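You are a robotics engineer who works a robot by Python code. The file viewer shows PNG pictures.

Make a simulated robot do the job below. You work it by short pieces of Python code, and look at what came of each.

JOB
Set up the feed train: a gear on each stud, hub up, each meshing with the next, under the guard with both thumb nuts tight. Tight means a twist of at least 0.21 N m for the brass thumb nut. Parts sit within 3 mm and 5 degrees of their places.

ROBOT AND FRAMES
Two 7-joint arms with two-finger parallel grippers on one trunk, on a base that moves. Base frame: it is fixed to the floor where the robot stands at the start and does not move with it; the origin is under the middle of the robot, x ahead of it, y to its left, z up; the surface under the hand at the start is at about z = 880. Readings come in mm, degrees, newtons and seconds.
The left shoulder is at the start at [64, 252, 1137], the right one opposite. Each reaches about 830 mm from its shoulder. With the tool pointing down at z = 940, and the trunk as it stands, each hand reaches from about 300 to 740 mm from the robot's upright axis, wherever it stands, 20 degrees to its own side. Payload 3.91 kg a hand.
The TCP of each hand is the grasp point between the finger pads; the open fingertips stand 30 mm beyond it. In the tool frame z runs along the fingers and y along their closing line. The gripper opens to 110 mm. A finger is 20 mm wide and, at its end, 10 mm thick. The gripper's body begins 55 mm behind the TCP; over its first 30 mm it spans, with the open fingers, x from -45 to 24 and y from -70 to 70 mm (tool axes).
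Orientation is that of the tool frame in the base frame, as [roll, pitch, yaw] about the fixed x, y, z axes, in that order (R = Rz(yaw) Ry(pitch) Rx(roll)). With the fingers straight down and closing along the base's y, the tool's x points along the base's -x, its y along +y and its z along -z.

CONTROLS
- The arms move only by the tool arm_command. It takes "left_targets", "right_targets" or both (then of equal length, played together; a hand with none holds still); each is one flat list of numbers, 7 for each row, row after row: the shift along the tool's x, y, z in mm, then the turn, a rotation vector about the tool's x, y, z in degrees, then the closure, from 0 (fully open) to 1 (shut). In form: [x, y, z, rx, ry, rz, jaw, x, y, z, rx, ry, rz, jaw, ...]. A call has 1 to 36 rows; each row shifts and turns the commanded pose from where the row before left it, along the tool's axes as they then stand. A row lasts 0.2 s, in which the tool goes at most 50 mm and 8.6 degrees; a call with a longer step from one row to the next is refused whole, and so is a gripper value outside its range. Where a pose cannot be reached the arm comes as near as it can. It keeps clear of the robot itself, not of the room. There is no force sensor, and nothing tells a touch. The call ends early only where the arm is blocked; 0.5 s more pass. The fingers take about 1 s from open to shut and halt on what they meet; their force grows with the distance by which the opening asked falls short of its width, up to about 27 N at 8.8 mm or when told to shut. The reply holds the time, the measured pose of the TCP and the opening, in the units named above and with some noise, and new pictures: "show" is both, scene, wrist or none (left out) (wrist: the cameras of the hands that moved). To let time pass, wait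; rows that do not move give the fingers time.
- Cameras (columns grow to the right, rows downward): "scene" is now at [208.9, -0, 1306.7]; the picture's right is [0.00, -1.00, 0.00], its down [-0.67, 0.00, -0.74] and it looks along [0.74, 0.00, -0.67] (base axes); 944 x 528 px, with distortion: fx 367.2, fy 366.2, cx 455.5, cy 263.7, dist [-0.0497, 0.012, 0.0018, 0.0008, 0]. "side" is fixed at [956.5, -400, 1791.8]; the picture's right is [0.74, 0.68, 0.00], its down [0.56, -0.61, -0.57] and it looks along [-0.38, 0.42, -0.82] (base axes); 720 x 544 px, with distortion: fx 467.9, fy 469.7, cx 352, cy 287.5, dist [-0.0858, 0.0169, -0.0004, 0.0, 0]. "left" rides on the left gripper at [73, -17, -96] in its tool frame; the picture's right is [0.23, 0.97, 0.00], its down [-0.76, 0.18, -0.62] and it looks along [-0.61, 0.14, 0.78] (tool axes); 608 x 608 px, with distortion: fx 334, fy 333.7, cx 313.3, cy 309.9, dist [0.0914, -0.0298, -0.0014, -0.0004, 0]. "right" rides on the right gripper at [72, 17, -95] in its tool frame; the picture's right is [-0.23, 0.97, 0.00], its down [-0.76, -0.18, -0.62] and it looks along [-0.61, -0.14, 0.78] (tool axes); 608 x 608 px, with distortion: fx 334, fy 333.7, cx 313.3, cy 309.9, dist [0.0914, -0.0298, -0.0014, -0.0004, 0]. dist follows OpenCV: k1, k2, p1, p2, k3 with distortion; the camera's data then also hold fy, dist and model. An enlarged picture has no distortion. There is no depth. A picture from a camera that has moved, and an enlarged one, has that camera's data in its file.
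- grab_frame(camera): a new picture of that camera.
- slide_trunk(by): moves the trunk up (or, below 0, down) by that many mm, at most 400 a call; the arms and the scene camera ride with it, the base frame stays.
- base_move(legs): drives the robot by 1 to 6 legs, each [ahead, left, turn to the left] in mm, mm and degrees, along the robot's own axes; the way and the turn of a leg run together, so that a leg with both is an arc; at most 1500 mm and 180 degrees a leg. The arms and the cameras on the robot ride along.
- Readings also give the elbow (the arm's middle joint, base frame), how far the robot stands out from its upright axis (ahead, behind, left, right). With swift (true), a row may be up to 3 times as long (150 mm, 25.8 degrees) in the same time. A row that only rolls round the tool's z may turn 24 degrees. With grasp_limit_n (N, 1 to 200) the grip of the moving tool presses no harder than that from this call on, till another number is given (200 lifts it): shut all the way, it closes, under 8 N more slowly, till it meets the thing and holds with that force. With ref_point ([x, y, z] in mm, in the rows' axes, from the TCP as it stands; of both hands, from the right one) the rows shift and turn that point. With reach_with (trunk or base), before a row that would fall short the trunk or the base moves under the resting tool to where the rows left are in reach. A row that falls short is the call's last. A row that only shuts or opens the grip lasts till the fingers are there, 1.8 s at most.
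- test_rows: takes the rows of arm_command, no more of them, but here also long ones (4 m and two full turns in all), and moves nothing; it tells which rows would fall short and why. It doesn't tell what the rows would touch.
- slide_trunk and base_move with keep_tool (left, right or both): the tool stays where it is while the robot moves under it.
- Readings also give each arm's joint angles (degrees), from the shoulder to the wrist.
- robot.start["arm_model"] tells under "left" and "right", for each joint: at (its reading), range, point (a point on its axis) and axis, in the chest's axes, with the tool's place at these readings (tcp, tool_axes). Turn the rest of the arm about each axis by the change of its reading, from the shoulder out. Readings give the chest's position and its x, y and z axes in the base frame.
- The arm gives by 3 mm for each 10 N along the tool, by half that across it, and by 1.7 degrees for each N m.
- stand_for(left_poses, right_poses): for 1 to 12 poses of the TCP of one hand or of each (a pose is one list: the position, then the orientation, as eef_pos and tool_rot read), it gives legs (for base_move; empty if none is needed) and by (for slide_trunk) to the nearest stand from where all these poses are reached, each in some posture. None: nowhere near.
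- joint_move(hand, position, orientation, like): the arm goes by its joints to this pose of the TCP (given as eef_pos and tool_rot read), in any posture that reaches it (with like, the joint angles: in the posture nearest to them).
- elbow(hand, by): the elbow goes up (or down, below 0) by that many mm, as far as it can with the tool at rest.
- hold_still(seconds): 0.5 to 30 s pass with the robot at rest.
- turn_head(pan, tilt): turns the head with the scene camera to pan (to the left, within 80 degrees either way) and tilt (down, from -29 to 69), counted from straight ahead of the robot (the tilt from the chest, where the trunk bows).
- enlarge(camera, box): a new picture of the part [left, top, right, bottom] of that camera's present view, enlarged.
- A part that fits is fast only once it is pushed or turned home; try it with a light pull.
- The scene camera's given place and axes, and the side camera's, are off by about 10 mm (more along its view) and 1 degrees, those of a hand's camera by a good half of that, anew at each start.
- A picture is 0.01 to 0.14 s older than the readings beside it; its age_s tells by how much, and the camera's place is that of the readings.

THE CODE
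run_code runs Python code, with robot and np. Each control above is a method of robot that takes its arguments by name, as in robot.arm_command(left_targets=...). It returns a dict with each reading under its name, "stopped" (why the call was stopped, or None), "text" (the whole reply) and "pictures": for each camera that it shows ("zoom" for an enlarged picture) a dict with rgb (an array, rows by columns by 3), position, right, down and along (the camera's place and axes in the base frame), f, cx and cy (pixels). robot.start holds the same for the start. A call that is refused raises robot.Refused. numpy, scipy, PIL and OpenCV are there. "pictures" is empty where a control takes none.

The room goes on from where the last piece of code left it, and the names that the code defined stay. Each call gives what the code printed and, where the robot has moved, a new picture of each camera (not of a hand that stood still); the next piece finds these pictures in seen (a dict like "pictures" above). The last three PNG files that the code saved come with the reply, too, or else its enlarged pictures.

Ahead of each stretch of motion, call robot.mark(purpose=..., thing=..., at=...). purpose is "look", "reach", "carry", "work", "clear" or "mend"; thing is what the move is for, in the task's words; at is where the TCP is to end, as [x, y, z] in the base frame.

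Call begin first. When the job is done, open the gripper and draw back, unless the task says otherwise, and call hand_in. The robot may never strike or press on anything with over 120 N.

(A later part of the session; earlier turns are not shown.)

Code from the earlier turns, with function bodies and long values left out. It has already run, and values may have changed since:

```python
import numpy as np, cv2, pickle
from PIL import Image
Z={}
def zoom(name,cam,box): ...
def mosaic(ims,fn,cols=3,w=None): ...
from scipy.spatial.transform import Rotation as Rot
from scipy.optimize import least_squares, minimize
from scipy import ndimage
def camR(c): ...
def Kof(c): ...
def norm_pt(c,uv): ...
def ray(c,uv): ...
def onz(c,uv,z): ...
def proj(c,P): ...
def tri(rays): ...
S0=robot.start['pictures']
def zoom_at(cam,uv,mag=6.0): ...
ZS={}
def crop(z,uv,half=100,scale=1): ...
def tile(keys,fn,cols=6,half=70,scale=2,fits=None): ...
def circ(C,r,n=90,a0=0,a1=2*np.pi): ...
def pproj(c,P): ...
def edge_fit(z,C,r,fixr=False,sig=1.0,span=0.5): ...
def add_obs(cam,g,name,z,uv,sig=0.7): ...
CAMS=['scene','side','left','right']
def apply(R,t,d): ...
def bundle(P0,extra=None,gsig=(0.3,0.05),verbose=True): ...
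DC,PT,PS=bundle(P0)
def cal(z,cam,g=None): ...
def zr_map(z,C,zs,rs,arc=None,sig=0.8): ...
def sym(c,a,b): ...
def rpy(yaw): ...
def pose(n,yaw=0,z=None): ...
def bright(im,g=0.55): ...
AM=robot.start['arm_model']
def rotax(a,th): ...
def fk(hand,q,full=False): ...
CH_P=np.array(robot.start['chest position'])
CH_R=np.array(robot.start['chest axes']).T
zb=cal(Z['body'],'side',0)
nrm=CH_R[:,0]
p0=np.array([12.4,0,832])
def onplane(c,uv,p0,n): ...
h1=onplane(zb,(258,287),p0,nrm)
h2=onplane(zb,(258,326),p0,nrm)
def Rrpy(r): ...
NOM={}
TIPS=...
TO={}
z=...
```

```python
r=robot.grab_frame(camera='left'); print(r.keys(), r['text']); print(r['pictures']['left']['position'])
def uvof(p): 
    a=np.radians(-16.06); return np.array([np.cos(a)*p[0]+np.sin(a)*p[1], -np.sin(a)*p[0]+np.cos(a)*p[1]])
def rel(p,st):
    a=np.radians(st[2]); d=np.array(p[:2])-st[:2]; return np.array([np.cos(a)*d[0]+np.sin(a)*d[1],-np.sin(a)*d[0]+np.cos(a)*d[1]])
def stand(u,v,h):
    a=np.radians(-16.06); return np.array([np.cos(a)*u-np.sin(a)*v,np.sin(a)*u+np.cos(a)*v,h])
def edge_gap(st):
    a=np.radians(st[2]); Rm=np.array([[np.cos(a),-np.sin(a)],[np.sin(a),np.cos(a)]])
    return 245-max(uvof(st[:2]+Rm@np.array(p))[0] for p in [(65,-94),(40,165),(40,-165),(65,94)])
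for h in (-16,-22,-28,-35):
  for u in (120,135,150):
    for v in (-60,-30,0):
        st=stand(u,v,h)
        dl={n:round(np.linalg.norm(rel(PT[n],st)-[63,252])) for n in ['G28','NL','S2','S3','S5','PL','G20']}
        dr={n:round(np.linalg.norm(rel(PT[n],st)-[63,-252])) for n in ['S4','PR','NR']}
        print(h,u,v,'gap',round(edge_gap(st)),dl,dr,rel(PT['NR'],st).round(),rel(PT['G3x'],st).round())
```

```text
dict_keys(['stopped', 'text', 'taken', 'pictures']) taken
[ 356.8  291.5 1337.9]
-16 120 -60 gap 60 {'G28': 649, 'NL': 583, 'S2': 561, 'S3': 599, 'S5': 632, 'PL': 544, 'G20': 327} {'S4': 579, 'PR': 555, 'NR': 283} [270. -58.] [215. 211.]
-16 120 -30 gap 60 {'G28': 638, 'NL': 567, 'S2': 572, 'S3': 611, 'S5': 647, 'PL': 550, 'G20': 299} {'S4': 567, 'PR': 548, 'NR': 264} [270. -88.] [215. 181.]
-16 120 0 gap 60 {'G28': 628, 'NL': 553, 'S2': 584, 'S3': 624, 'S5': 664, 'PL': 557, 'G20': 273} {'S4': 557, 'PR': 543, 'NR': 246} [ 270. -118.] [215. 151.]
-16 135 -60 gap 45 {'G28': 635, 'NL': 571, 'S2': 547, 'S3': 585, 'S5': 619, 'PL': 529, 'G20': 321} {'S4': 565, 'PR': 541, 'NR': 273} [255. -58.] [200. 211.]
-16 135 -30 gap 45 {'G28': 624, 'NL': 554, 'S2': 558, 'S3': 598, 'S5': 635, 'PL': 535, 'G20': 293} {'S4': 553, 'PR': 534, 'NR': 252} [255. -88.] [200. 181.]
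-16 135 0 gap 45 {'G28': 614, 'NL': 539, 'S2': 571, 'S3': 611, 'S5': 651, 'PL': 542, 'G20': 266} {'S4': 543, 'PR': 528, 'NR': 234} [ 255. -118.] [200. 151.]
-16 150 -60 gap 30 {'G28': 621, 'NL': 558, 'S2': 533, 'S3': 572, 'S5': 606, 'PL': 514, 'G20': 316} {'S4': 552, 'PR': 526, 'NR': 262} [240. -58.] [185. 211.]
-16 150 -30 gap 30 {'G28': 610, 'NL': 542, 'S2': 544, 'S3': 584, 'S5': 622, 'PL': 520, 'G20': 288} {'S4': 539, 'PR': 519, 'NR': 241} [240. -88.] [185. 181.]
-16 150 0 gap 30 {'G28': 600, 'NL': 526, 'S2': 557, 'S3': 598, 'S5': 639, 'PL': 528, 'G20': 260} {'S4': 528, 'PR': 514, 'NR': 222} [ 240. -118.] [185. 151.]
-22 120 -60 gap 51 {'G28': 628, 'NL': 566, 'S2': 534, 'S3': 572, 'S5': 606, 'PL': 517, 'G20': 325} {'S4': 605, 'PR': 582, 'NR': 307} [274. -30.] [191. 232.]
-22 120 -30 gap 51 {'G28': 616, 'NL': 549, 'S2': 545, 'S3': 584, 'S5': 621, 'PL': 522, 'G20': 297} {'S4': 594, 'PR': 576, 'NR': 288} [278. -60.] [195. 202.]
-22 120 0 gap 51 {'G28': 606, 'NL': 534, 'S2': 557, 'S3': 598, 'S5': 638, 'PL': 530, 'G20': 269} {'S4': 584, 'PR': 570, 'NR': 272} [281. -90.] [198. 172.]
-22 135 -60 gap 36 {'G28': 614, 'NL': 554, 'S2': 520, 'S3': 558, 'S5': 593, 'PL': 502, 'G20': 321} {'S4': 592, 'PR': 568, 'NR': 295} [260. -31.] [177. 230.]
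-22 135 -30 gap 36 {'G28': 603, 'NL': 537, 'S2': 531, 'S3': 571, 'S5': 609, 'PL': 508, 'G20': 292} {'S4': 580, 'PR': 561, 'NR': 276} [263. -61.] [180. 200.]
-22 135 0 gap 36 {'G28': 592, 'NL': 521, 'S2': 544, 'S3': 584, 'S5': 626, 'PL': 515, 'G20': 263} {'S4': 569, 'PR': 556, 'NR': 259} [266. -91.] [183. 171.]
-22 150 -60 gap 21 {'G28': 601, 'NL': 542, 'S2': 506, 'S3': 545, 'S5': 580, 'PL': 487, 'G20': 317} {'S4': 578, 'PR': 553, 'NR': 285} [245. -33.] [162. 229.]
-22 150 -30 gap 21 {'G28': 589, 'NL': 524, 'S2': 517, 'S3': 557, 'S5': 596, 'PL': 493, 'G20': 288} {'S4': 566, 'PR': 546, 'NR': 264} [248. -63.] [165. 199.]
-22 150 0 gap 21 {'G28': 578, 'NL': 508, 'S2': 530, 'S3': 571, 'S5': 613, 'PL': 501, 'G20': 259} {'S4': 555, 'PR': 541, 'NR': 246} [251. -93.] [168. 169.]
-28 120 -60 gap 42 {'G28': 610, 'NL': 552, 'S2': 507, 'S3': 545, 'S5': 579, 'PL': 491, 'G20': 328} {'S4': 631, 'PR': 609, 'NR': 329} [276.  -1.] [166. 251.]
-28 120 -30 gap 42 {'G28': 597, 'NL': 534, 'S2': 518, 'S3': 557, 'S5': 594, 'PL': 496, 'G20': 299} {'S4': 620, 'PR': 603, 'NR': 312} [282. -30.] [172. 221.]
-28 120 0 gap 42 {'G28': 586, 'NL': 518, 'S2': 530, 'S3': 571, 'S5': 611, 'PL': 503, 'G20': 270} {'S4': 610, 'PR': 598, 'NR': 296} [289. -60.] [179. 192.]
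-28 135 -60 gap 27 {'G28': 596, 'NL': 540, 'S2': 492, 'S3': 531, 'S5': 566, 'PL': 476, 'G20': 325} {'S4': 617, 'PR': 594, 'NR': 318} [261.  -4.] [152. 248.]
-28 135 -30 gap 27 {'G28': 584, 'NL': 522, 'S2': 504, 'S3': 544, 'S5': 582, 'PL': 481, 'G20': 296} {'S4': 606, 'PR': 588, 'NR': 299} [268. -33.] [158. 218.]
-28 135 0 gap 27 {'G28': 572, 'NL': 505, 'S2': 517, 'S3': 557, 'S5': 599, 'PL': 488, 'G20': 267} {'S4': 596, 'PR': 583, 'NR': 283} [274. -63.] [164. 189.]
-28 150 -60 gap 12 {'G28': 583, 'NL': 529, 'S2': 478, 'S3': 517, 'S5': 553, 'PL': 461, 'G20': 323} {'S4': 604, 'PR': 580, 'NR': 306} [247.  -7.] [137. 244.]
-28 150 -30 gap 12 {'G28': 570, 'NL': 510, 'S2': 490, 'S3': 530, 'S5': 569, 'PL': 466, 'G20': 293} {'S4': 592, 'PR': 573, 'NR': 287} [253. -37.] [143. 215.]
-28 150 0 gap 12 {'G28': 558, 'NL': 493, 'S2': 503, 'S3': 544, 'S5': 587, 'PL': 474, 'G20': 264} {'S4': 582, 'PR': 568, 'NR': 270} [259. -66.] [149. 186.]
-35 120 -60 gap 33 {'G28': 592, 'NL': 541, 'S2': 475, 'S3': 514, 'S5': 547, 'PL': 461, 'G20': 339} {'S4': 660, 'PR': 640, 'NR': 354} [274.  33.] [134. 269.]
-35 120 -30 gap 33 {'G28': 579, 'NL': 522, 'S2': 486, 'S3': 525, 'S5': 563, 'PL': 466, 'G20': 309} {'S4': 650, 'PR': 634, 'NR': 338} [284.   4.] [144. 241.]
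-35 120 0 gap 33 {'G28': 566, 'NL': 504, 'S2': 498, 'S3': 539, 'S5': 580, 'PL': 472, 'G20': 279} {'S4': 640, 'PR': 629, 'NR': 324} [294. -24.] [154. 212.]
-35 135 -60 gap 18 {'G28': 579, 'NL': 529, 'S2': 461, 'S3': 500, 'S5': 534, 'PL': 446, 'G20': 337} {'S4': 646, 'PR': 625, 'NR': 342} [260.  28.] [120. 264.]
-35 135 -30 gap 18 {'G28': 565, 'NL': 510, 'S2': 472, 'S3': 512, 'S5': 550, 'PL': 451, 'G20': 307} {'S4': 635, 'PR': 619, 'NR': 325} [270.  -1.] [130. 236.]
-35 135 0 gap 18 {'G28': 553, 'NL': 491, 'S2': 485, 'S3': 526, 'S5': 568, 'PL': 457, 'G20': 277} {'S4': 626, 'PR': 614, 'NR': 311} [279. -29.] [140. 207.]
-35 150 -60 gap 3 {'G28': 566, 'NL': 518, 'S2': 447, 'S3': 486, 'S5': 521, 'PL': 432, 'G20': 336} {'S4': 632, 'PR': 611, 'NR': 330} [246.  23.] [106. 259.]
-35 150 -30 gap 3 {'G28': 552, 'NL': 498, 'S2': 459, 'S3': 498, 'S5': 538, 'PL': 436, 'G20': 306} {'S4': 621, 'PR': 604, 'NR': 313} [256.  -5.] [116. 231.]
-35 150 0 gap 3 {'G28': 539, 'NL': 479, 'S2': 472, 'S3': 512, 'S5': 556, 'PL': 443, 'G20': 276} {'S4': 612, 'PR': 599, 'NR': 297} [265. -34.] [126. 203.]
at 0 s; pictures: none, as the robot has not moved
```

```python
from scipy.interpolate import CubicSpline, PchipInterpolator
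def Rdown(yaw): return Rrpy([180,0,180+yaw])
def yawof(R): return np.degrees(np.arctan2(-R[1,0],-R[0,0]))
CMD={h:[np.array(robot.start[h+'_eef_pos'],float),Rrpy(robot.start[h+'_tool_rot']),0.0] for h in('left','right')}
LAST=dict(robot.start); LOG=[]
def jaw(w): return float(np.clip(1-w/110.,0,1))
def path(h,pts,R1,j1=None,n=None,vmax=42,wmax=7.5,jwin=(0,1),rwin=(0,1),start=None,nmin=2):
    """smooth path from the commanded pose through pts; returns list of poses"""
    P0_,R0,j0=start or CMD[h]; j1=j0 if j1 is None else j1
    W=np.vstack([P0_]+[np.array(p,float) for p in pts])
    if len(W)>2:   # rounded corners: quadratic blends
        dense=[W[0]]
        for i in range(1,len(W)-1):
            la=np.linalg.norm(W[i]-W[i-1]); lb=np.linalg.norm(W[i+1]-W[i])
            ra=min(60,la*(0.5 if i>1 else 0.6)); rb=min(60,lb*(0.5 if i<len(W)-2 else 0.6))
            a=W[i]+(W[i-1]-W[i])*ra/la; b=W[i]+(W[i+1]-W[i])*rb/lb
            for t in np.linspace(0,1,15): dense.append((1-t)**2*a+2*t*(1-t)*W[i]+t*t*b)
        dense.append(W[-1]); W=np.array(dense)
    s=np.r_[0,np.cumsum(np.linalg.norm(np.diff(W,axis=0),axis=1))]; L=s[-1]
    rv=Rot.from_matrix(R0.T@R1).as_rotvec(); ang=np.degrees(np.linalg.norm(rv))
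    def prof(n):
        v=np.ones(n); k=min(3,n//2)
        for i in range(k): v[i]=v[n-1-i]=(i+1)/(k+1)
        return np.cumsum(v)/v.sum()
    win=lambda u,w: np.clip((u-w[0])/(w[1]-w[0]),0,1)
    if n is None:
        n=nmin
        while True:
            u=np.r_[0,prof(n)]
            if np.diff(u).max()*L<=vmax and np.diff(win(u,rwin)).max()*ang<=wmax: break
            n+=1
    out=[]
    for u in prof(n):
        P=np.array([np.interp(u*L,s,W[:,k]) for k in range(3)]) if L>1e-9 else W[-1]
        out.append([P,R0@Rot.from_rotvec(rv*win(u,rwin)).as_matrix(),j0+(j1-j0)*win(u,jwin)])
    return out
def rows(h,poses,start=None):
    P,R,_=start or CMD[h]; out=[]
    for P1,R1,j in poses:
        out+=list(R.T@(P1-P))+list(np.degrees(Rot.from_matrix(R.T@R1).as_rotvec()))+[float(np.clip(j,0,1))]; P,R=P1,R1
    return [float(x) for x in out]
def status(r,hs=('left','right')):
    global LAST; LAST=r
    if r.get('stopped'): print('STOPPED',r['stopped'])
    for h in hs:
        P=np.array(r[h+'_eef_pos']); R=Rrpy(r[h+'_tool_rot'])
        print(h,'t',r['time'],P,'err',P-CMD[h][0],'roterr',np.degrees(Rot.from_matrix(R@CMD[h][1].T).as_rotvec()),'yaw %.1f'%yawof(R),'w',r[h+'_width'],r[h+'_joint angles'])
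    print('chest',r['chest position'],r['chest axes'][0],'base',r['robot x, y, heading'])
def run(show='none',limit=None,**hp):
    n=max(len(p) for p in hp.values()); kw={}
    for h in hp: hp[h]=hp[h]+[hp[h][-1]]*(n-len(hp[h])); kw[h+'_targets']=rows(h,hp[h])
    if limit: kw['grasp_limit_n']=limit
    r=robot.arm_command(show=show,**kw)
    for h in hp: CMD[h]=[hp[h][-1][0].copy(),hp[h][-1][1].copy(),hp[h][-1][2]]
    LOG.append(r); status(r,list(hp)); return r
def test(**hp):
    n=max(len(p) for p in hp.values())
    r=robot.test_rows(**{h+'_targets':rows(h,hp[h]+[hp[h][-1]]*(n-len(hp[h]))) for h in hp}); print(r['text']); return r
def at(n,z): return np.array([PT[n][0],PT[n][1],z])
pr=path('right',[at('G3x',1060),at('G3x',985)],Rdown(20),jaw(48)); pl=path('left',[at('G20',1060),at('G20',985)],Rdown(0),jaw(48),n=len(pr))
print(len(pr)); test(left=pl+[[at('G20',925),Rdown(0),0.5]],right=pr+[[at('G3x',925),Rdown(20),0.5]])
st=stand(125,-10,-26); print(st,edge_gap(st))
for hand,n,z in [('right','NR',918),('right','S4',1010),('right','PR',1020),('left','S5',1010),('left','G28',925),('left','G28',1000),('left','K',925),('left','PL',1000)]:
    p=np.r_[rel(PT[n],st),z]; print(hand,n,p,end=' '); test(**{hand:[[p+[0,0,60],Rdown(0),0],[p,Rdown(0),0]]})
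```

```text
10
every row is in reach
[117.36 -44.19 -26.  ] 39.74973262739712
right NR [279.6  -60.76 918.  ] every row is in reach
right S4 [ 587.58   38.89 1010.  ] every row is in reach
right PR [ 615.12  -58.37 1020.  ] every row is in reach
left S5 [ 617.33   -3.36 1010.  ] left hand would fall short: row 1, 2 (row 1: joint 2 at its end (1 is at the shoulder); short by 233.0 mm and 0.0 degrees; another posture of the arm reaches the last pose; with reach_with the robot looks for a place from which the rows are in reach)
left G28 [569.81 556.63 925.  ] every row is in reach
left G28 [ 569.81  556.63 1000.  ] every row is in reach
left K [293.37 440.54 925.  ] every row is in reach
left PL [ 565.91  215.68 1000.  ] every row is in reach
at 0 s; pictures: scene, side
```

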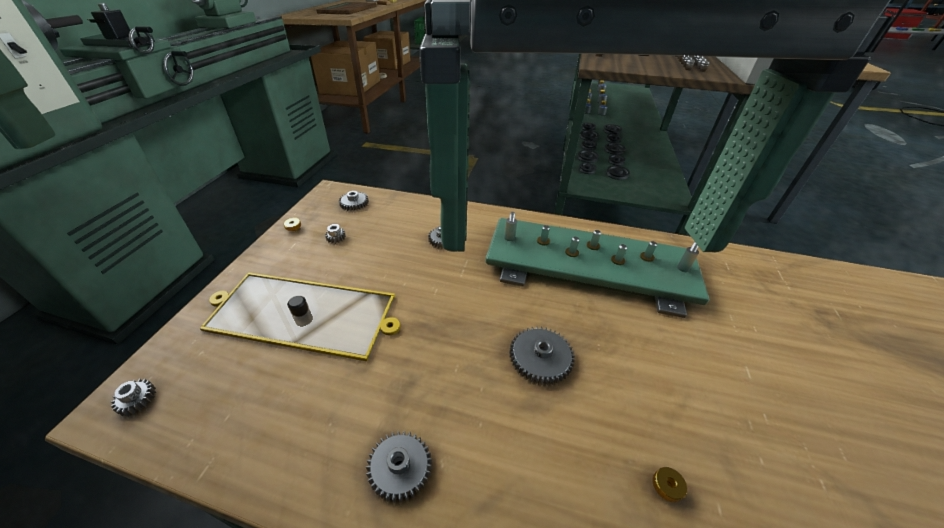

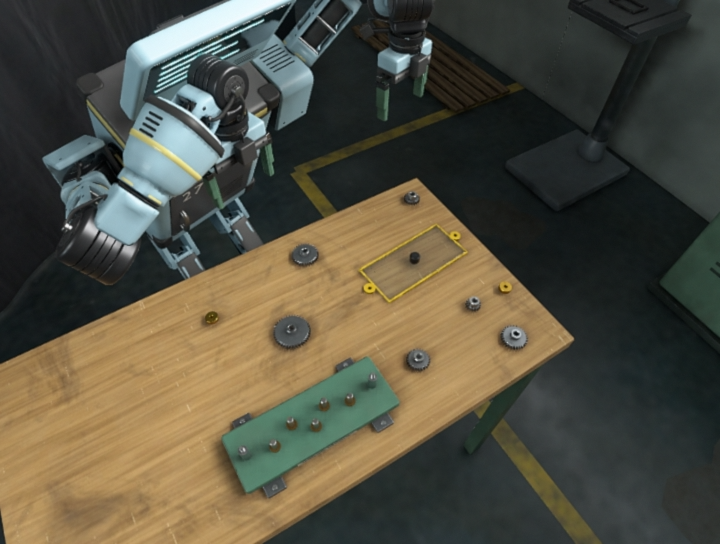

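```python
LIM=np.array(AM['left']['range'])
def fkb(h,q,full=False):
    P,A,pts=fk(h,q,True); return (CH_R@P+CH_P,CH_R@A,[CH_R@p+CH_P for p in pts]) if full else (CH_R@P+CH_P,CH_R@A)
def ik(h,P,R,q0,w=0.02):
    q0=np.array(q0,float)
    def f(q):
        p,a=fkb(h,q); return np.r_[p-P,np.degrees(Rot.from_matrix(a@R.T).as_rotvec())*3,(q-q0)*w]
    s=least_squares(f,np.clip(q0,LIM[:,0]+.1,LIM[:,1]-.1),bounds=(LIM[:,0],LIM[:,1])); return s.x,np.linalg.norm(s.fun[:6])
print(AM['left']['range'],AM['right']['range'])
rng=np.random.default_rng(0)
def sols(h,P,R,n=40):
    out=[]
    for i in range(n):
        q,e=ik(h,P,R,rng.uniform(LIM[:,0],LIM[:,1]),0.002)
        if e<0.5: out.append(q)
    return sorted(out,key=lambda q:(q[1]>90,q[5]>0,fkb(h,q,True)[2][3][2]))
for q in sols('left',at('G20',985),Rdown(0)): print(q.round(),fkb('left',q,True)[2][3].round())
print()
for q in sols('left',np.r_[rel(PT['S5'],st),960],Rdown(0),25): print(q.round(),fkb('left',q,True)[2][3].round())
print()
for q in sols('left',np.r_[rel(PT['G28'],st),925],Rdown(0),25): print(q.round(),fkb('left',q,True)[2][3].round())
```

```text
[[-66.0, 170.0], [-23.0, 147.0], [-147.0, 147.0], [2.0, 144.0], [-164.0, 164.0], [-115.0, 115.0], [-172.0, 172.0]] [[-66.0, 170.0], [-23.0, 147.0], [-147.0, 147.0], [2.0, 144.0], [-164.0, 164.0], [-115.0, 115.0], [-172.0, 172.0]]
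[  75.   64.  -31.  115.   82. -115.   40.] [ 200.  544. 1049.]
[  75.   64.  -31.  115.   82. -115.   40.] [ 200.  544. 1049.]
[ 104.   73.  -69.  115.   91. -100.   41.] [ 186.  563. 1121.]
[112.  74. -77. 115.  92. -98.  41.] [ 185.  564. 1133.]
[ 156.  -23.  130.  115. -119.  -58.  -70.] [ 318.  144. 1324.]
[ 156.  -23.  130.  115. -119.  -58.  -70.] [ 318.  144. 1324.]
[ 169.   -9.  147.  115. -140.  -43.  -54.] [ 287.  214. 1383.]
[  86.   69.  -46.  115.  -94.  107. -139.] [ 192.  556. 1085.]
[156. -23. 130. 115.  61.  58. 110.] [ 318.  144. 1324.]
[156. -23. 130. 115.  61.  58. 110.] [ 318.  144. 1324.]
[156. -23. 130. 115.  61.  58. 110.] [ 318.  144. 1324.]
[-66. 106. 100. 115.  92. -97.  41.] [ 184.  564. 1137.]
[-52. 106.  84. 115.  95. -93.  40.] [ 182.  564. 1157.]
[-13. 114.  36. 115. 104. -77.  38.] [ 179.  549. 1237.]
[ -0. 129.  13. 115. 117. -61.  31.] [ 187.  508. 1314.]
[  2. 141.   2. 115. 130. -49.  22.] [ 200.  459. 1362.]
[  2. 147.  -2. 115. 137. -45.  17.] [ 207.  435. 1378.]
[ -34.  108.   62.  115.  -82.   87. -140.] [ 180.  562. 1187.]
[   2.  138.    5.  115.  -54.   52. -155.] [ 196.  472. 1352.]

[  95.  -18.  -22.   47.   15. -115.   31.] [ 364.  139. 1046.]
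[  95.  -18.  -22.   47.   15. -115.   31.] [ 364.  139. 1046.]
[  95.  -18.  -22.   47.   15. -115.   31.] [ 364.  139. 1046.]
[  95.  -18.  -22.   47.   16. -115.   31.] [ 365.  141. 1047.]
[116.  -2. -86.  47.  87. -93.  49.] [ 395.  210. 1137.]
[121.  -2. -98.  47.  99. -87.  49.] [ 394.  209. 1160.]
[ 127.   -4. -110.   47.  112.  -82.   48.] [ 390.  203. 1183.]
[ 128.   -4. -115.   47.  116.  -80.   47.] [ 389.  200. 1191.]
[ 120.   -2.  -95.   47.  -84.   88. -131.] [ 394.  210. 1155.]
[ 126.   -3. -108.   47.  -71.   83. -132.] [ 391.  205. 1179.]
[ 137.  -11. -139.   47.  -37.   71. -141.] [ 375.  171. 1227.]

[  82.   37.   -3.   57.   25. -115.  -19.] [ 300.  451. 1010.]
[  82.   39.   -6.   57.   29. -114.  -17.] [ 296.  458. 1013.]
[  83.   42.  -13.   57.   36. -112.  -14.] [ 290.  469. 1020.]
[  82.   37.   -3.   57. -155.  115.  161.] [ 299.  451. 1010.]
[ 94.  11.  49.  57. 136. 110. 129.] [ 367.  340. 1030.]
[  87.   48.  -30.   57. -128.  107.  172.] [ 277.  492. 1043.]
[  87.   48.  -30.   57. -128.  107.  172.] [ 277.  492. 1043.]
[108.   4.  78.  57. 104.  95. 120.] [ 390.  307. 1093.]
[-33. 145.  -1.  57. 162. -59. -22.] [ 315.  443. 1247.]
[-34. 141.   7.  57. -28.  61. 163.] [ 305.  459. 1240.]
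[-34. 147.  -4.  57. -14.  59. 156.] [ 319.  436. 1249.]
[-34. 147.  -4.  57. -14.  59. 156.] [ 319.  436. 1249.]
at 0 s; pictures: none, as the robot has not moved
```

```python
qL,e=ik('left',at('G20',995),Rdown(0),[104,73,-69,115,91,-100,41]); print(qL,e)
q0=np.array(robot.start['left_joint angles'])
for u in np.linspace(0,1,9):
    P,A,pts=fkb('left',q0+(qL-q0)*u,True); print(P.round(),A[:,2],pts[3].round())
for q in sols('right',at('G3x',926),Rdown(20),25): print(q.round(),fkb('right',q,True)[2][3].round())
```

```text
[ 105.42   72.85  -68.14  114.26   91.46 -101.37   40.91] 0.00034484137440100366
[ 428.  309. 1243.] [ 0.  0. -1.] [ 172.  469. 1367.]
[ 407.  397. 1237.] [ 0.05  0.02 -1.  ] [ 120.  505. 1348.]
[ 381.  465. 1210.] [ 0.07 -0.01 -1.  ] [  79.  536. 1313.]
[ 361.  507. 1165.] [ 0.07 -0.05 -1.  ] [  56.  560. 1268.]
[ 356.  521. 1113.] [ 0.05 -0.11 -0.99] [  52.  576. 1219.]
[ 366.  509. 1064.] [ 0.02 -0.14 -0.99] [  67.  585. 1174.]
[ 387.  477. 1026.] [-0.   -0.15 -0.99] [  99.  585. 1140.]
[ 411.  433. 1003.] [-0.02 -0.1  -0.99] [ 141.  577. 1122.]
[435. 388. 995.] [ 0.  0. -1.] [ 188.  562. 1124.]
[  90.    2.  -70.  107.   68. -115.   76.] [ 365. -232.  996.]
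[  90.    2.  -70.  107.   68. -115.   76.] [ 365. -232.  996.]
[  90.    2.  -70.  107.   68. -115.   76.] [ 365. -232.  996.]
[  90.    2.  -70.  107.   68. -115.   76.] [ 365. -232.  996.]
[120.   5. -96. 107.  91. -83.  82.] [ 397. -252. 1150.]
[122.   5. -98. 107.  92. -81.  82.] [ 396. -251. 1162.]
[ 141.   -1. -115.  107.  108.  -60.   78.] [ 372. -220. 1261.]
[  90.    1.  -70.  107. -112.  115. -104.] [ 365. -232.  996.]
[119.   5. -96. 107. -89.  84. -98.] [ 397. -253. 1148.]
[ 167.  -20. -137.  107.  -26.   33. -133.] [ 275. -118. 1358.]
at 0 s; pictures: none, as the robot has not moved
```

```python
def rpyof(R): return [float(x) for x in Rot.from_matrix(R).as_euler('xyz',degrees=True)]
tg=at('G20',995)
robot.mark(purpose='reach',thing='gear 20',at=[float(x) for x in at('G20',926)])
r=robot.joint_move(hand='left',position=[float(x) for x in tg],orientation=[180,0,180],like=[float(x) for x in qL])
CMD['left']=[tg,Rdown(0),0.0]; status(r); LOG.append(r); print(r['text'])
robot.mark(purpose='reach',thing='gear 32',at=[float(x) for x in at('G3x',926)])
r=run(right=path('right',[at('G3x',1060),at('G3x',990)],Rdown(20),jaw(48)),show='both'); status(r)
for h in ('left','right'):
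    if h in r['pictures']:
        c=r['pictures'][h]; Rt=Rrpy(r[h+'_tool_rot']); print(h,Rt.T@(c['position']-r[h+'_eef_pos']),np.degrees(Rot.from_matrix(camR(c)@Rt@NOM[h][0].T).as_rotvec()))
```

```text
left t 4.5 [433.9 387.7 995.9] err [-0.82 -0.05  0.9 ] roterr [-0.2 -0.2  0.1] yaw 0.1 w 109.7 [101.7, 72.6, -63.0, 114.5, 91.0, -102.9, 40.9]
right t 4.5 [ 359.   -67.3 1219.4] err [-0.1  0.1  0. ] roterr [-0.1  0.  -0. ] yaw -0.1 w 110.1 [138.5, 20.1, -64.1, 103.7, 120.3, -115.0, 95.4]
chest [45.6, -0.1, 1143.0] [0.8914, 0.0, -0.4532] base [-1.0, -0.6, -0.1]
time: 4.5
left_eef_pos: [433.9, 387.7, 995.9]
left_tool_rot: [-179.8, 0.2, -179.9]
left_width: 109.7
left_joint angles: [101.7, 72.6, -63.0, 114.5, 91.0, -102.9, 40.9]
left_elbow: [187.4, 563.0, 1114.4]
right_eef_pos: [359.0, -67.3, 1219.4]
right_tool_rot: [-180.0, 0.0, 179.9]
right_width: 110.1
right_joint angles: [138.5, 20.1, -64.1, 103.7, 120.3, -115.0, 95.4]
right_elbow: [359.3, -340.7, 1265.4]
trunk travel left (down, up): [-400.0, 114.0]
robot x, y, heading: [-1.0, -0.6, -0.1]
stands out: [486.0, 292.0, 635.0, 410.0]
chest position: [45.6, -0.1, 1143.0]
chest axes: [[0.8914, 0.0, -0.4532], [0.0, 1.0, 0.0], [0.4532, 0.0, 0.8914]]
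head pan, tilt: [0.0, 42.1]
right t 7.2 [363.7  53.4 988.8] err [ 0.58  1.01 -1.2 ] roterr [0.09 0.03 0.  ] yaw 20.0 w 47.8 [125.9, 5.4, -91.1, 106.9, 98.7, -87.1, 81.3]
chest [45.9, 0.2, 1144.6] [0.8929, 0.0, -0.4503] base [-1.0, -0.6, -0.1]
left t 7.2 [434.2 387.8 995.7] err [-0.52  0.05  0.7 ] roterr [-0.2 -0.2  0.2] yaw 0.2 w 109.7 [101.3, 72.6, -63.2, 114.4, 90.8, -102.6, 40.9]
right t 7.2 [363.7  53.4 988.8] err [ 0.58  1.01 -1.2 ] roterr [0.09 0.03 0.  ] yaw 20.0 w 47.8 [125.9, 5.4, -91.1, 106.9, 98.7, -87.1, 81.3]
chest [45.9, 0.2, 1144.6] [0.8929, 0.0, -0.4503] base [-1.0, -0.6, -0.1]
right [ 72.98  17.47 -94.57] [-0.05  0.15 -0.15]
at 7 s; pictures: scene, right, left, side
```

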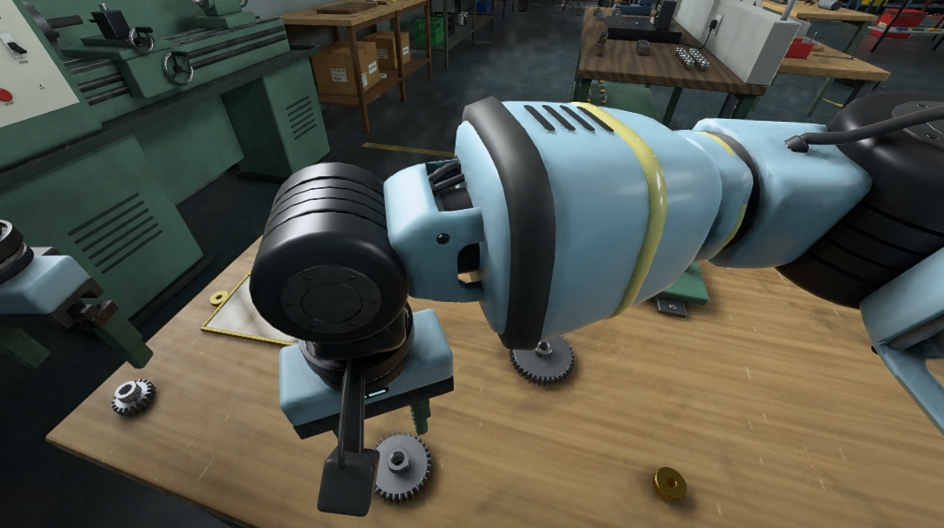

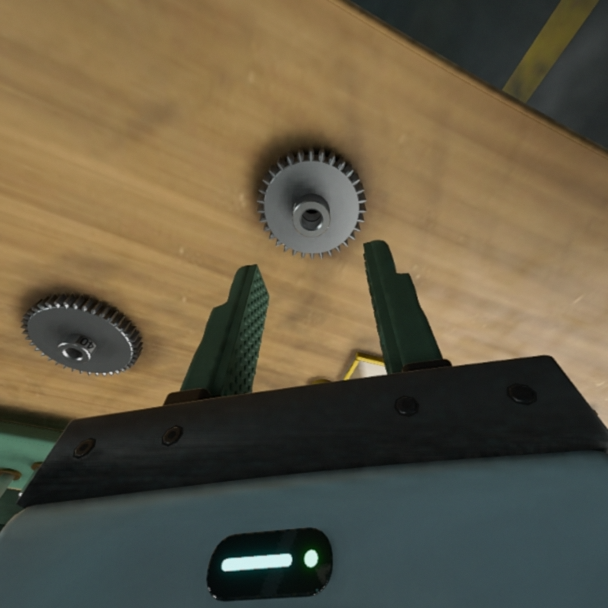

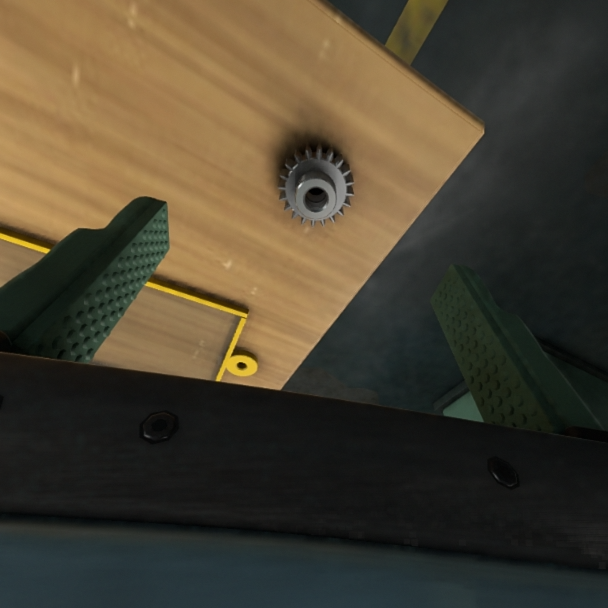

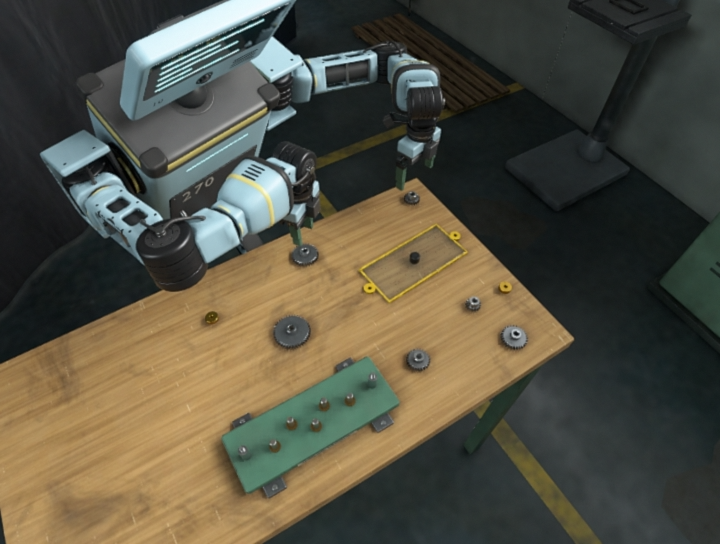

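```python
RAD=dict(G=7.05,N=4.9,E=5.35,K=10.05,S=4.35,P=2.95)
def grid_fit(z,C,r,rng_=4,step=0.4,sig=1.5,r2=None):
    im=ndimage.gaussian_filter(np.sqrt(z['rgb'].astype(float)),(sig,sig,0))
    g=np.sqrt(sum(ndimage.sobel(im[...,k],0)**2+ndimage.sobel(im[...,k],1)**2 for k in range(3)))
    g=np.sqrt(g); best=(-1,None)
    for dx in np.arange(-rng_,rng_+1e-6,step):
        for dy in np.arange(-rng_,rng_+1e-6,step):
            s=0
            for rr in [r]+([r2] if r2 else []):
                p=pproj(z,circ(np.array(C)+[dx,dy,0],rr,48)); s+=ndimage.map_coordinates(g,[p[:,1],p[:,0]],order=1,mode='constant').mean()
            if s>best[0]: best=(s,np.array(C)+[dx,dy,0])
    return best[1]
R2=dict(G=10.8,N=14.25,E=13.4)
def draw(z,curves,col=(255,0,0),g=0.75):
    im=bright(z['rgb'],g).copy()
    for c in curves:
        for a in pproj(z,c):
            if np.all(np.abs(a)<5000): cv2.circle(im,(int(round(a[0])),int(round(a[1]))),1,col,-1)
    return im
def observe(cam,g,names,rng_=4,add=True,pos=None,mag=None):
    base=cal(robot.grab_frame(camera=cam)['pictures'][cam],cam); ims=[]; out={}
    for n in names:
        C=(pos or {}).get(n,PT.get(n)); uv=proj(base,C)[0]
        dist=(C-base['position'])@base['along']; m=mag or float(np.clip(dist/30,3,6))
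        z0=zoom_at(cam,uv,m); z=cal(z0,cam); ZS[cam,g,n]=z0
        C1=grid_fit(z,C,RAD[n[0]],rng_,r2=R2.get(n[0])); C2,r2,s=edge_fit(z,C1,RAD[n[0]],span=0.3)
        print(cam,n,C2,'d',(C2-C)[:2],'r %.2f s %.2f'%(r2,s)); out[n]=(C2,r2,pproj(z,C2)[0])
        if add: add_obs(cam,g,n,z0,pproj(z,C2)[0],0.7*max(1,z['f']/dist/6))
        im=draw(z,[circ(C2,r2,36)]); h=int(np.clip(z['f']/dist*r2*2.6,50,300))
        c=cv2.resize(crop({'rgb':im},pproj(z,C2)[0],h),(300,300),interpolation=cv2.INTER_AREA); cv2.putText(c,cam[:2]+':'+n,(2,14),0,0.5,(255,255,0),1); ims.append(c)
    return ims,out
NOM['left']=(NOM['left'][0],np.array([72.2,-16.7,-96.0])); NOM['right']=(NOM['right'][0],np.array([72.6,17.0,-94.9]))
def extra(P,D):
    r=[]
    for h in ('left','right'):
        R,t=apply(*NOM[h],D[CAMS.index(h)]); Q=[]
        for xy,w in TO[h]:
            d=R.T@np.r_[xy,1]; Q.append(t+d*(30-t[2])/d[2])
        Q=np.array(Q); r+=[Q[:,0].mean()/0.5,Q[:,1].mean()/0.5,((Q[2:,1].mean()-Q[:2,1].mean())/2-55.7)/0.6,(Q[:2,0].mean()-Q[2:,0].mean())/0.3]
    for a,b,d in [('S1','S2',52),('S2','S3',44),('S3','S4',48),('S4','S5',52)]: r.append((np.linalg.norm((P[a]-P[b])[:2])-d-0.1)/0.3)
    return r
i1,_=observe('right',1,['G3x','G40'],6); i2,_=observe('left',1,['G20','EL'],6)
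mosaic(i1+i2,'a.png',4)
DC,PT,PS=bundle(PT,extra,gsig=(0.5,0.1))
```

```text
right G3x [362.12  52.88 906.57] d [-1.    0.49] r 6.97 s 1.33
right G40 [ 497.33 -116.41  906.58] d [-2.98  2.57] r 6.99 s 1.51
left G20 [434.15 386.47 906.59] d [-0.57 -1.29] r 7.07 s 1.39
left EL [599.77 358.94 889.66] d [-1.12 -1.39] r 5.33 s 1.54
rms 0.2871423306577801 worst [(('side', 0, 'EL'), [-0.5, -0.9]), (('side', 0, 'G20'), [0.7, 0.4]), (('side', 0, 'ER'), [-0.3, 0.7]), (('scene', 0, 'EL'), [-0.1, -0.7])]
scene [ 8.35 -1.13 15.51 -0.1   0.15 -0.04] sd [0.89 0.81 1.26 0.11 0.13 0.12]
side [-4.04  0.3  -9.94 -0.4   0.46  0.26] sd [1.84 1.74 1.9  0.07 0.07 0.08]
left [ 0.63 -0.21  8.11  0.48  0.16  0.1 ] sd [0.66 0.53 1.15 0.12 0.16 0.1 ]
right [  0.81  -2.72 -13.     0.48   0.23   0.67] sd [0.58 0.52 1.2  0.12 0.12 0.09]
EL [602.26 361.7  886.02] sd [1.   0.8  1.28]
ER [549.16  86.26 886.09] sd [0.91 0.63 1.28]
G16 [758.61 215.75 902.96] sd [1.17 0.87 1.27]
G20 [435.06 389.53 902.98] sd [0.83 0.7  1.27]
G24 [752.4   17.3  902.95] sd [1.22 0.88 1.27]
G28 [876.75 206.46 902.99] sd [1.36 1.04 1.27]
G3x [362.69  51.93 902.97] sd [0.77 0.53 1.27]
G40 [ 500.74 -120.78  902.97] sd [0.99 0.74 1.27]
K [575.37 223.75 907.18] sd [0.91 0.64 1.26]
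NL [788.82 306.01 893.75] sd [1.24 0.97 1.29]
NR [ 341.23 -223.8   893.75] sd [1.01 0.87 1.29]
PL [ 722.54 -100.25  958.93] sd [1.24 0.91 1.25]
PR [ 645.91 -369.95  958.93] sd [1.42 1.18 1.26]
S1 [ 713.8  -157.1   936.82] sd [1.26 0.96 1.26]
S2 [ 683.28 -199.27  936.83] sd [1.27 0.97 1.27]
S3 [ 701.28 -239.54  936.82] sd [1.31 1.03 1.27]
S4 [ 663.98 -269.8   936.8 ] sd [1.32 1.06 1.27]
S5 [ 672.24 -321.21  936.8 ] sd [1.36 1.12 1.27]
at 7 s; pictures: a.png
```

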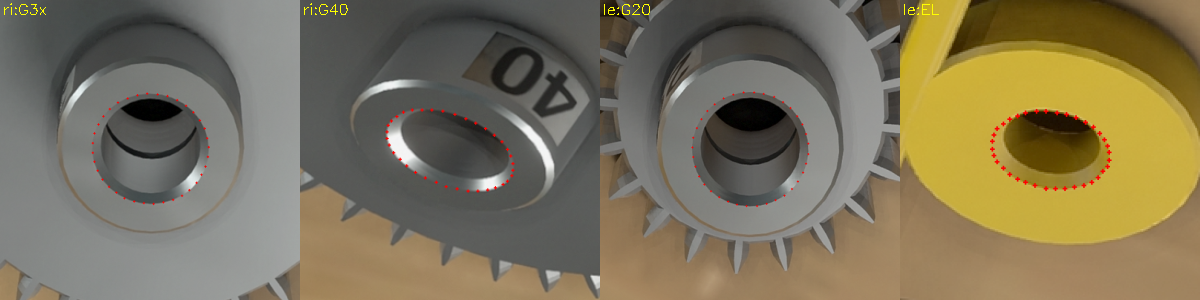

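```python
ims=[]
for s,uv in [(False,(250,290)),(True,(385,265))]:
    z=zoom_at('right',uv); Z['tip2','right',s]=z; ims.append(bright(z['rgb'],0.7))
mosaic(ims,'a.png',2)
z=zoom_at('right',(312,205),4.5); Z['g32']=z; zc=cal(z,'right',1); Image.fromarray(cv2.resize(bright(z['rgb'],0.75),None,fx=2,fy=2,interpolation=cv2.INTER_CUBIC)).save('b.png')
z=zoom_at('left',(316,186),6); Z['g20']=z; Image.fromarray(cv2.resize(bright(z['rgb'],0.75),None,fx=2,fy=2,interpolation=cv2.INTER_CUBIC)).save('c.png')
f=lambda L:[tuple(float(x) for x in a) for a in L]
print(f(zr_map(zc,PT['G3x'],np.arange(886,905,0.2),np.arange(9.5,13,0.1))))
print(f(zr_map(zc,PT['G3x'],np.arange(886,896,0.2),np.arange(27,31,0.1),arc=np.pi)))
```

```text
[(902.8, 10.8, 1.47), (892.4, 11.5, 1.12), (893.0, 11.6, 1.11), (902.4, 11.5, 1.1), (890.0, 11.3, 0.98), (886.8, 10.5, 0.87)]
[(891.0, 29.1, 1.23), (890.2, 29.6, 1.23), (887.6, 30.9, 0.69), (887.0, 30.1, 0.54), (886.8, 28.8, 0.5), (895.0, 28.5, 0.46)]
at 7 s; pictures: a.png, b.png, c.png
```

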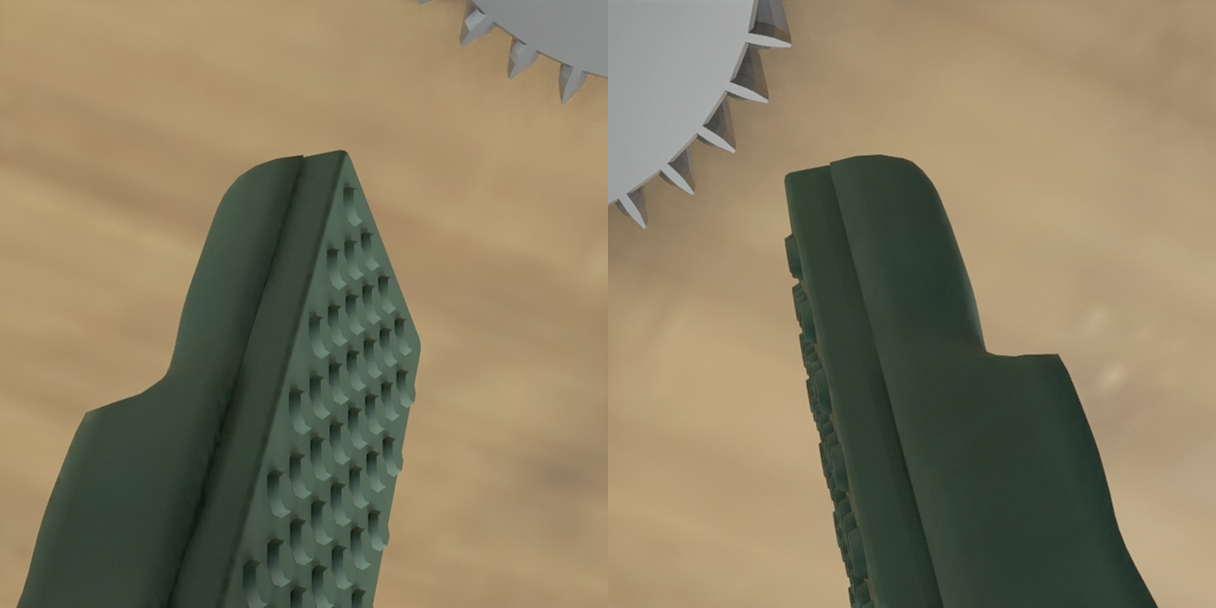

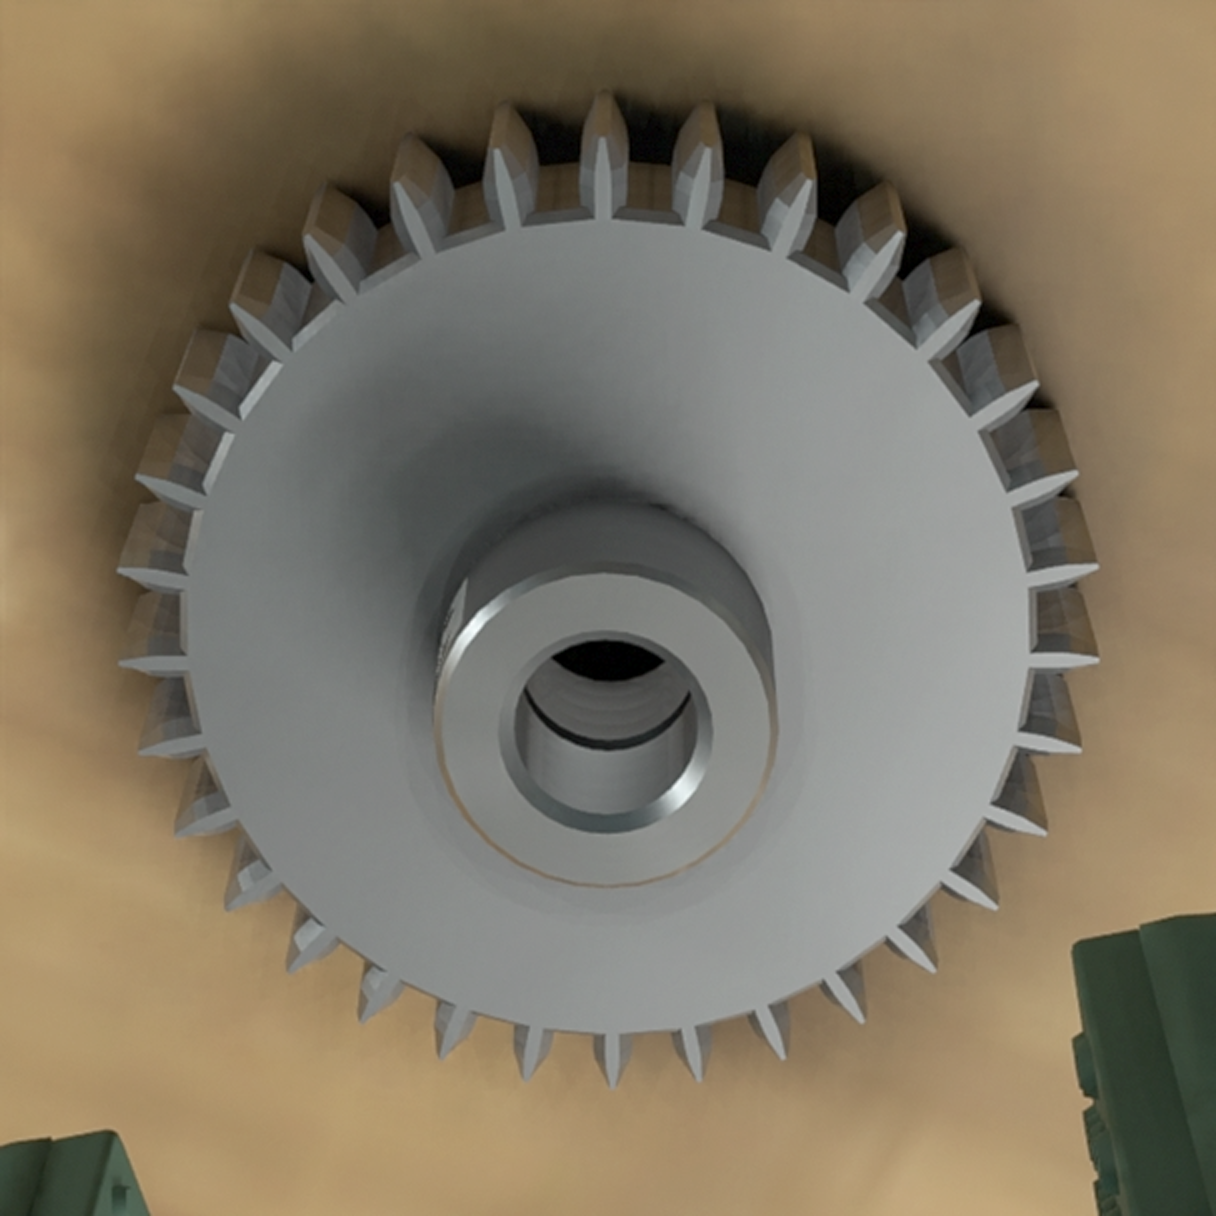

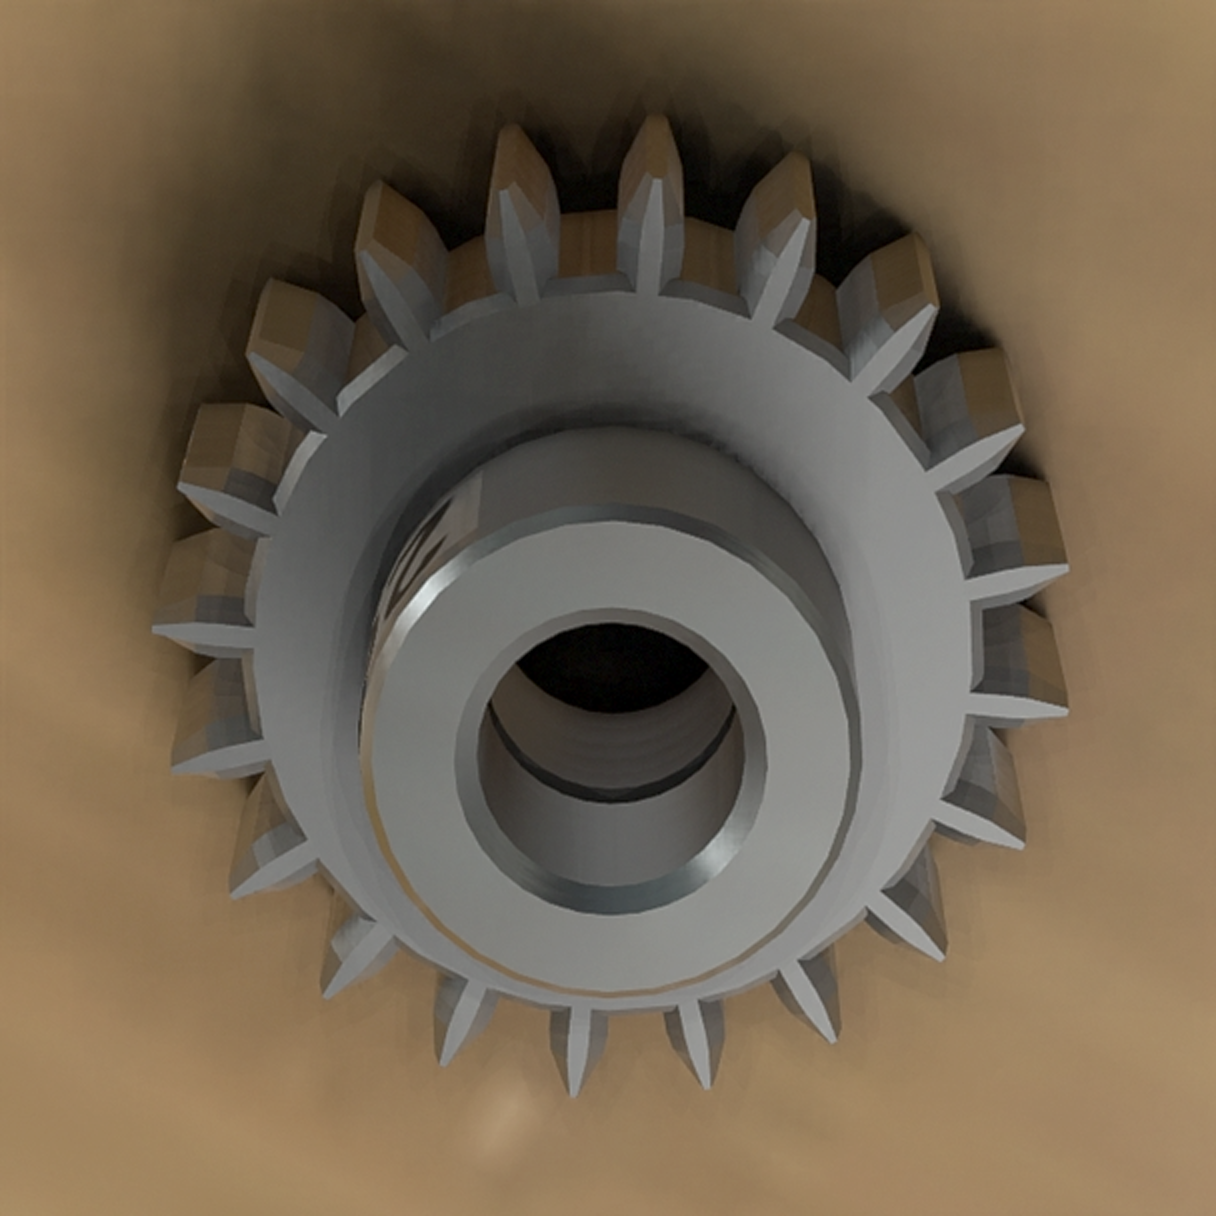

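```python
tips=np.array([(605,137),(709,148),(812,178),(903,232),(979,302),(1038,383),(1078,473),(1098,567),(1099,659),(1081,749),(1046,833),(998,908),(935,971),(863,1021),(783,1059),(700,1080),(613,1088),(526,1079),(442,1057),(362,1020),(287,971),(226,909),(175,833),(138,751),(119,663),(119,570),(136,477),(174,387),(232,305),(305,233),(394,180),(497,149)])
def fitc(Q):
    A=np.c_[2*Q[:,:2],np.ones(len(Q))]; s=np.linalg.lstsq(A,(Q[:,:2]**2).sum(1),rcond=None)[0]; return s[:2],np.sqrt(s[2]+s[0]**2+s[1]**2)
zc=cal(Z['g32'],'right',1)
for zz in (889,891,893):
    Q=np.array([onz(zc,(t+.5)/2-.5,zz) for t in tips]); print(zz,fitc(Q))
print(PT['G3x'])
t20=np.array([(657,178),(808,218),(933,305),(1023,426),(1067,568),(1068,713),(1025,847),(944,960),(835,1041),(708,1088),(574,1096),(442,1064),(326,996),(231,896),(172,770),(153,628),(179,485),(249,353),(359,251),(503,190)])
zl=cal(Z['g20'],'left',1)
for zz in (889,891,893):
    Q=np.array([onz(zl,(t+.5)/2-.5,zz) for t in t20]); print(zz,fitc(Q))
print(PT['G20'])
R,t=apply(*NOM['right'],DC['right'])
for s,uv in [(False,(347,149)),(False,(421,347)),(True,(177,174))]:
    z=Z['tip2','right',s]; xy=(np.array(uv)-[z['cx'],z['cy']])/z['f']; d=R.T@np.r_[xy,1]; print(t+d*(30-t[2])/d[2])
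for h in TO:
  R,t=apply(*NOM[h],DC[h])
  for xy,w in TO[h]:
    d=R.T@np.r_[xy,1]; print(h,t+d*(30-t[2])/d[2])
```

```text
889 (array([363.46,  52.  ]), np.float64(34.238323705020015))
891 (array([362.63,  51.93]), np.float64(33.901178592830036))
893 (array([361.8 ,  51.85]), np.float64(33.56403348063785))
[362.69  51.93 902.97]
889 (array([435.65, 389.82]), np.float64(22.355239507393048))
891 (array([434.95, 389.65]), np.float64(22.127399364006063))
893 (array([434.25, 389.49]), np.float64(21.899559220614513))
[435.06 389.53 902.98]
[  9.48 -24.37  30.  ]
[ -9.88 -24.5   30.  ]
[ 9.54 24.69 30.  ]
left [  9.92 -56.    30.  ]
left [ -9.51 -55.91  30.  ]
left [ 9.85 55.8  30.  ]
left [-9.75 55.73 30.  ]
right [  9.48 -55.3   30.  ]
right [ -9.96 -55.39  30.  ]
right [ 9.52 55.53 30.  ]
right [-9.94 55.51 30.  ]
at 7 s; pictures: none, as the robot has not moved
```

```python
def tcp_from_cam(h,Rc,tc):
    Rh,th=apply(*NOM[h],DC[h]); Rt=Rc.T@Rh; return tc-Rt@th,Rt
for h in('left','right'):
    P,R=tcp_from_cam(h,*PS[h,1]); print(h,P,LAST[h+'_eef_pos'],CMD[h][0],np.degrees(Rot.from_matrix(R@CMD[h][1].T).as_rotvec()))
P,R=tcp_from_cam('right',*PS['right',1])
tg=CMD['right'][0]+at('G3x',923.7)-P
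robot.mark(purpose='reach',thing='gear 32',at=[float(x) for x in at('G3x',923.7)])
r=run(right=path('right',[tg],CMD['right'][1],jaw(36),vmax=25))
z=zoom_at('right',(320,290),3); Image.fromarray(bright(z['rgb'])).save('a.png')
zc=cal(z,'right'); print(tcp_from_cam('right',camR(zc),zc['position'])[0])
i1,o=observe('right',2,['G3x'],3); mosaic(i1,'b.png',1)
```

```text
left [434.93 388.38 995.83] [434.2, 387.8, 995.7] [434.72 387.75 995.  ] [-0.02 -0.11  0.05]
right [363.12  53.63 988.68] [363.7, 53.4, 988.8] [363.12  52.39 990.  ] [ 0.05  0.04 -0.17]
right t 8.6 [364.   51.5 922.6] err [ 1.3   0.81 -2.42] roterr [-0.01  0.32 -0.1 ] yaw 19.9 w 36.1 [119.7, 5.4, -96.8, 107.4, 91.0, -82.8, 81.9]
chest [45.9, 0.2, 1144.6] [0.8929, 0.0, -0.4503] base [-1.0, -0.6, -0.1]
[364.31  51.72 925.98]
right G3x [363.55  54.45 902.97] d [0.86 2.52] r 7.07 s 0.24
at 9 s; pictures: scene, right, side, a.png, b.png
```

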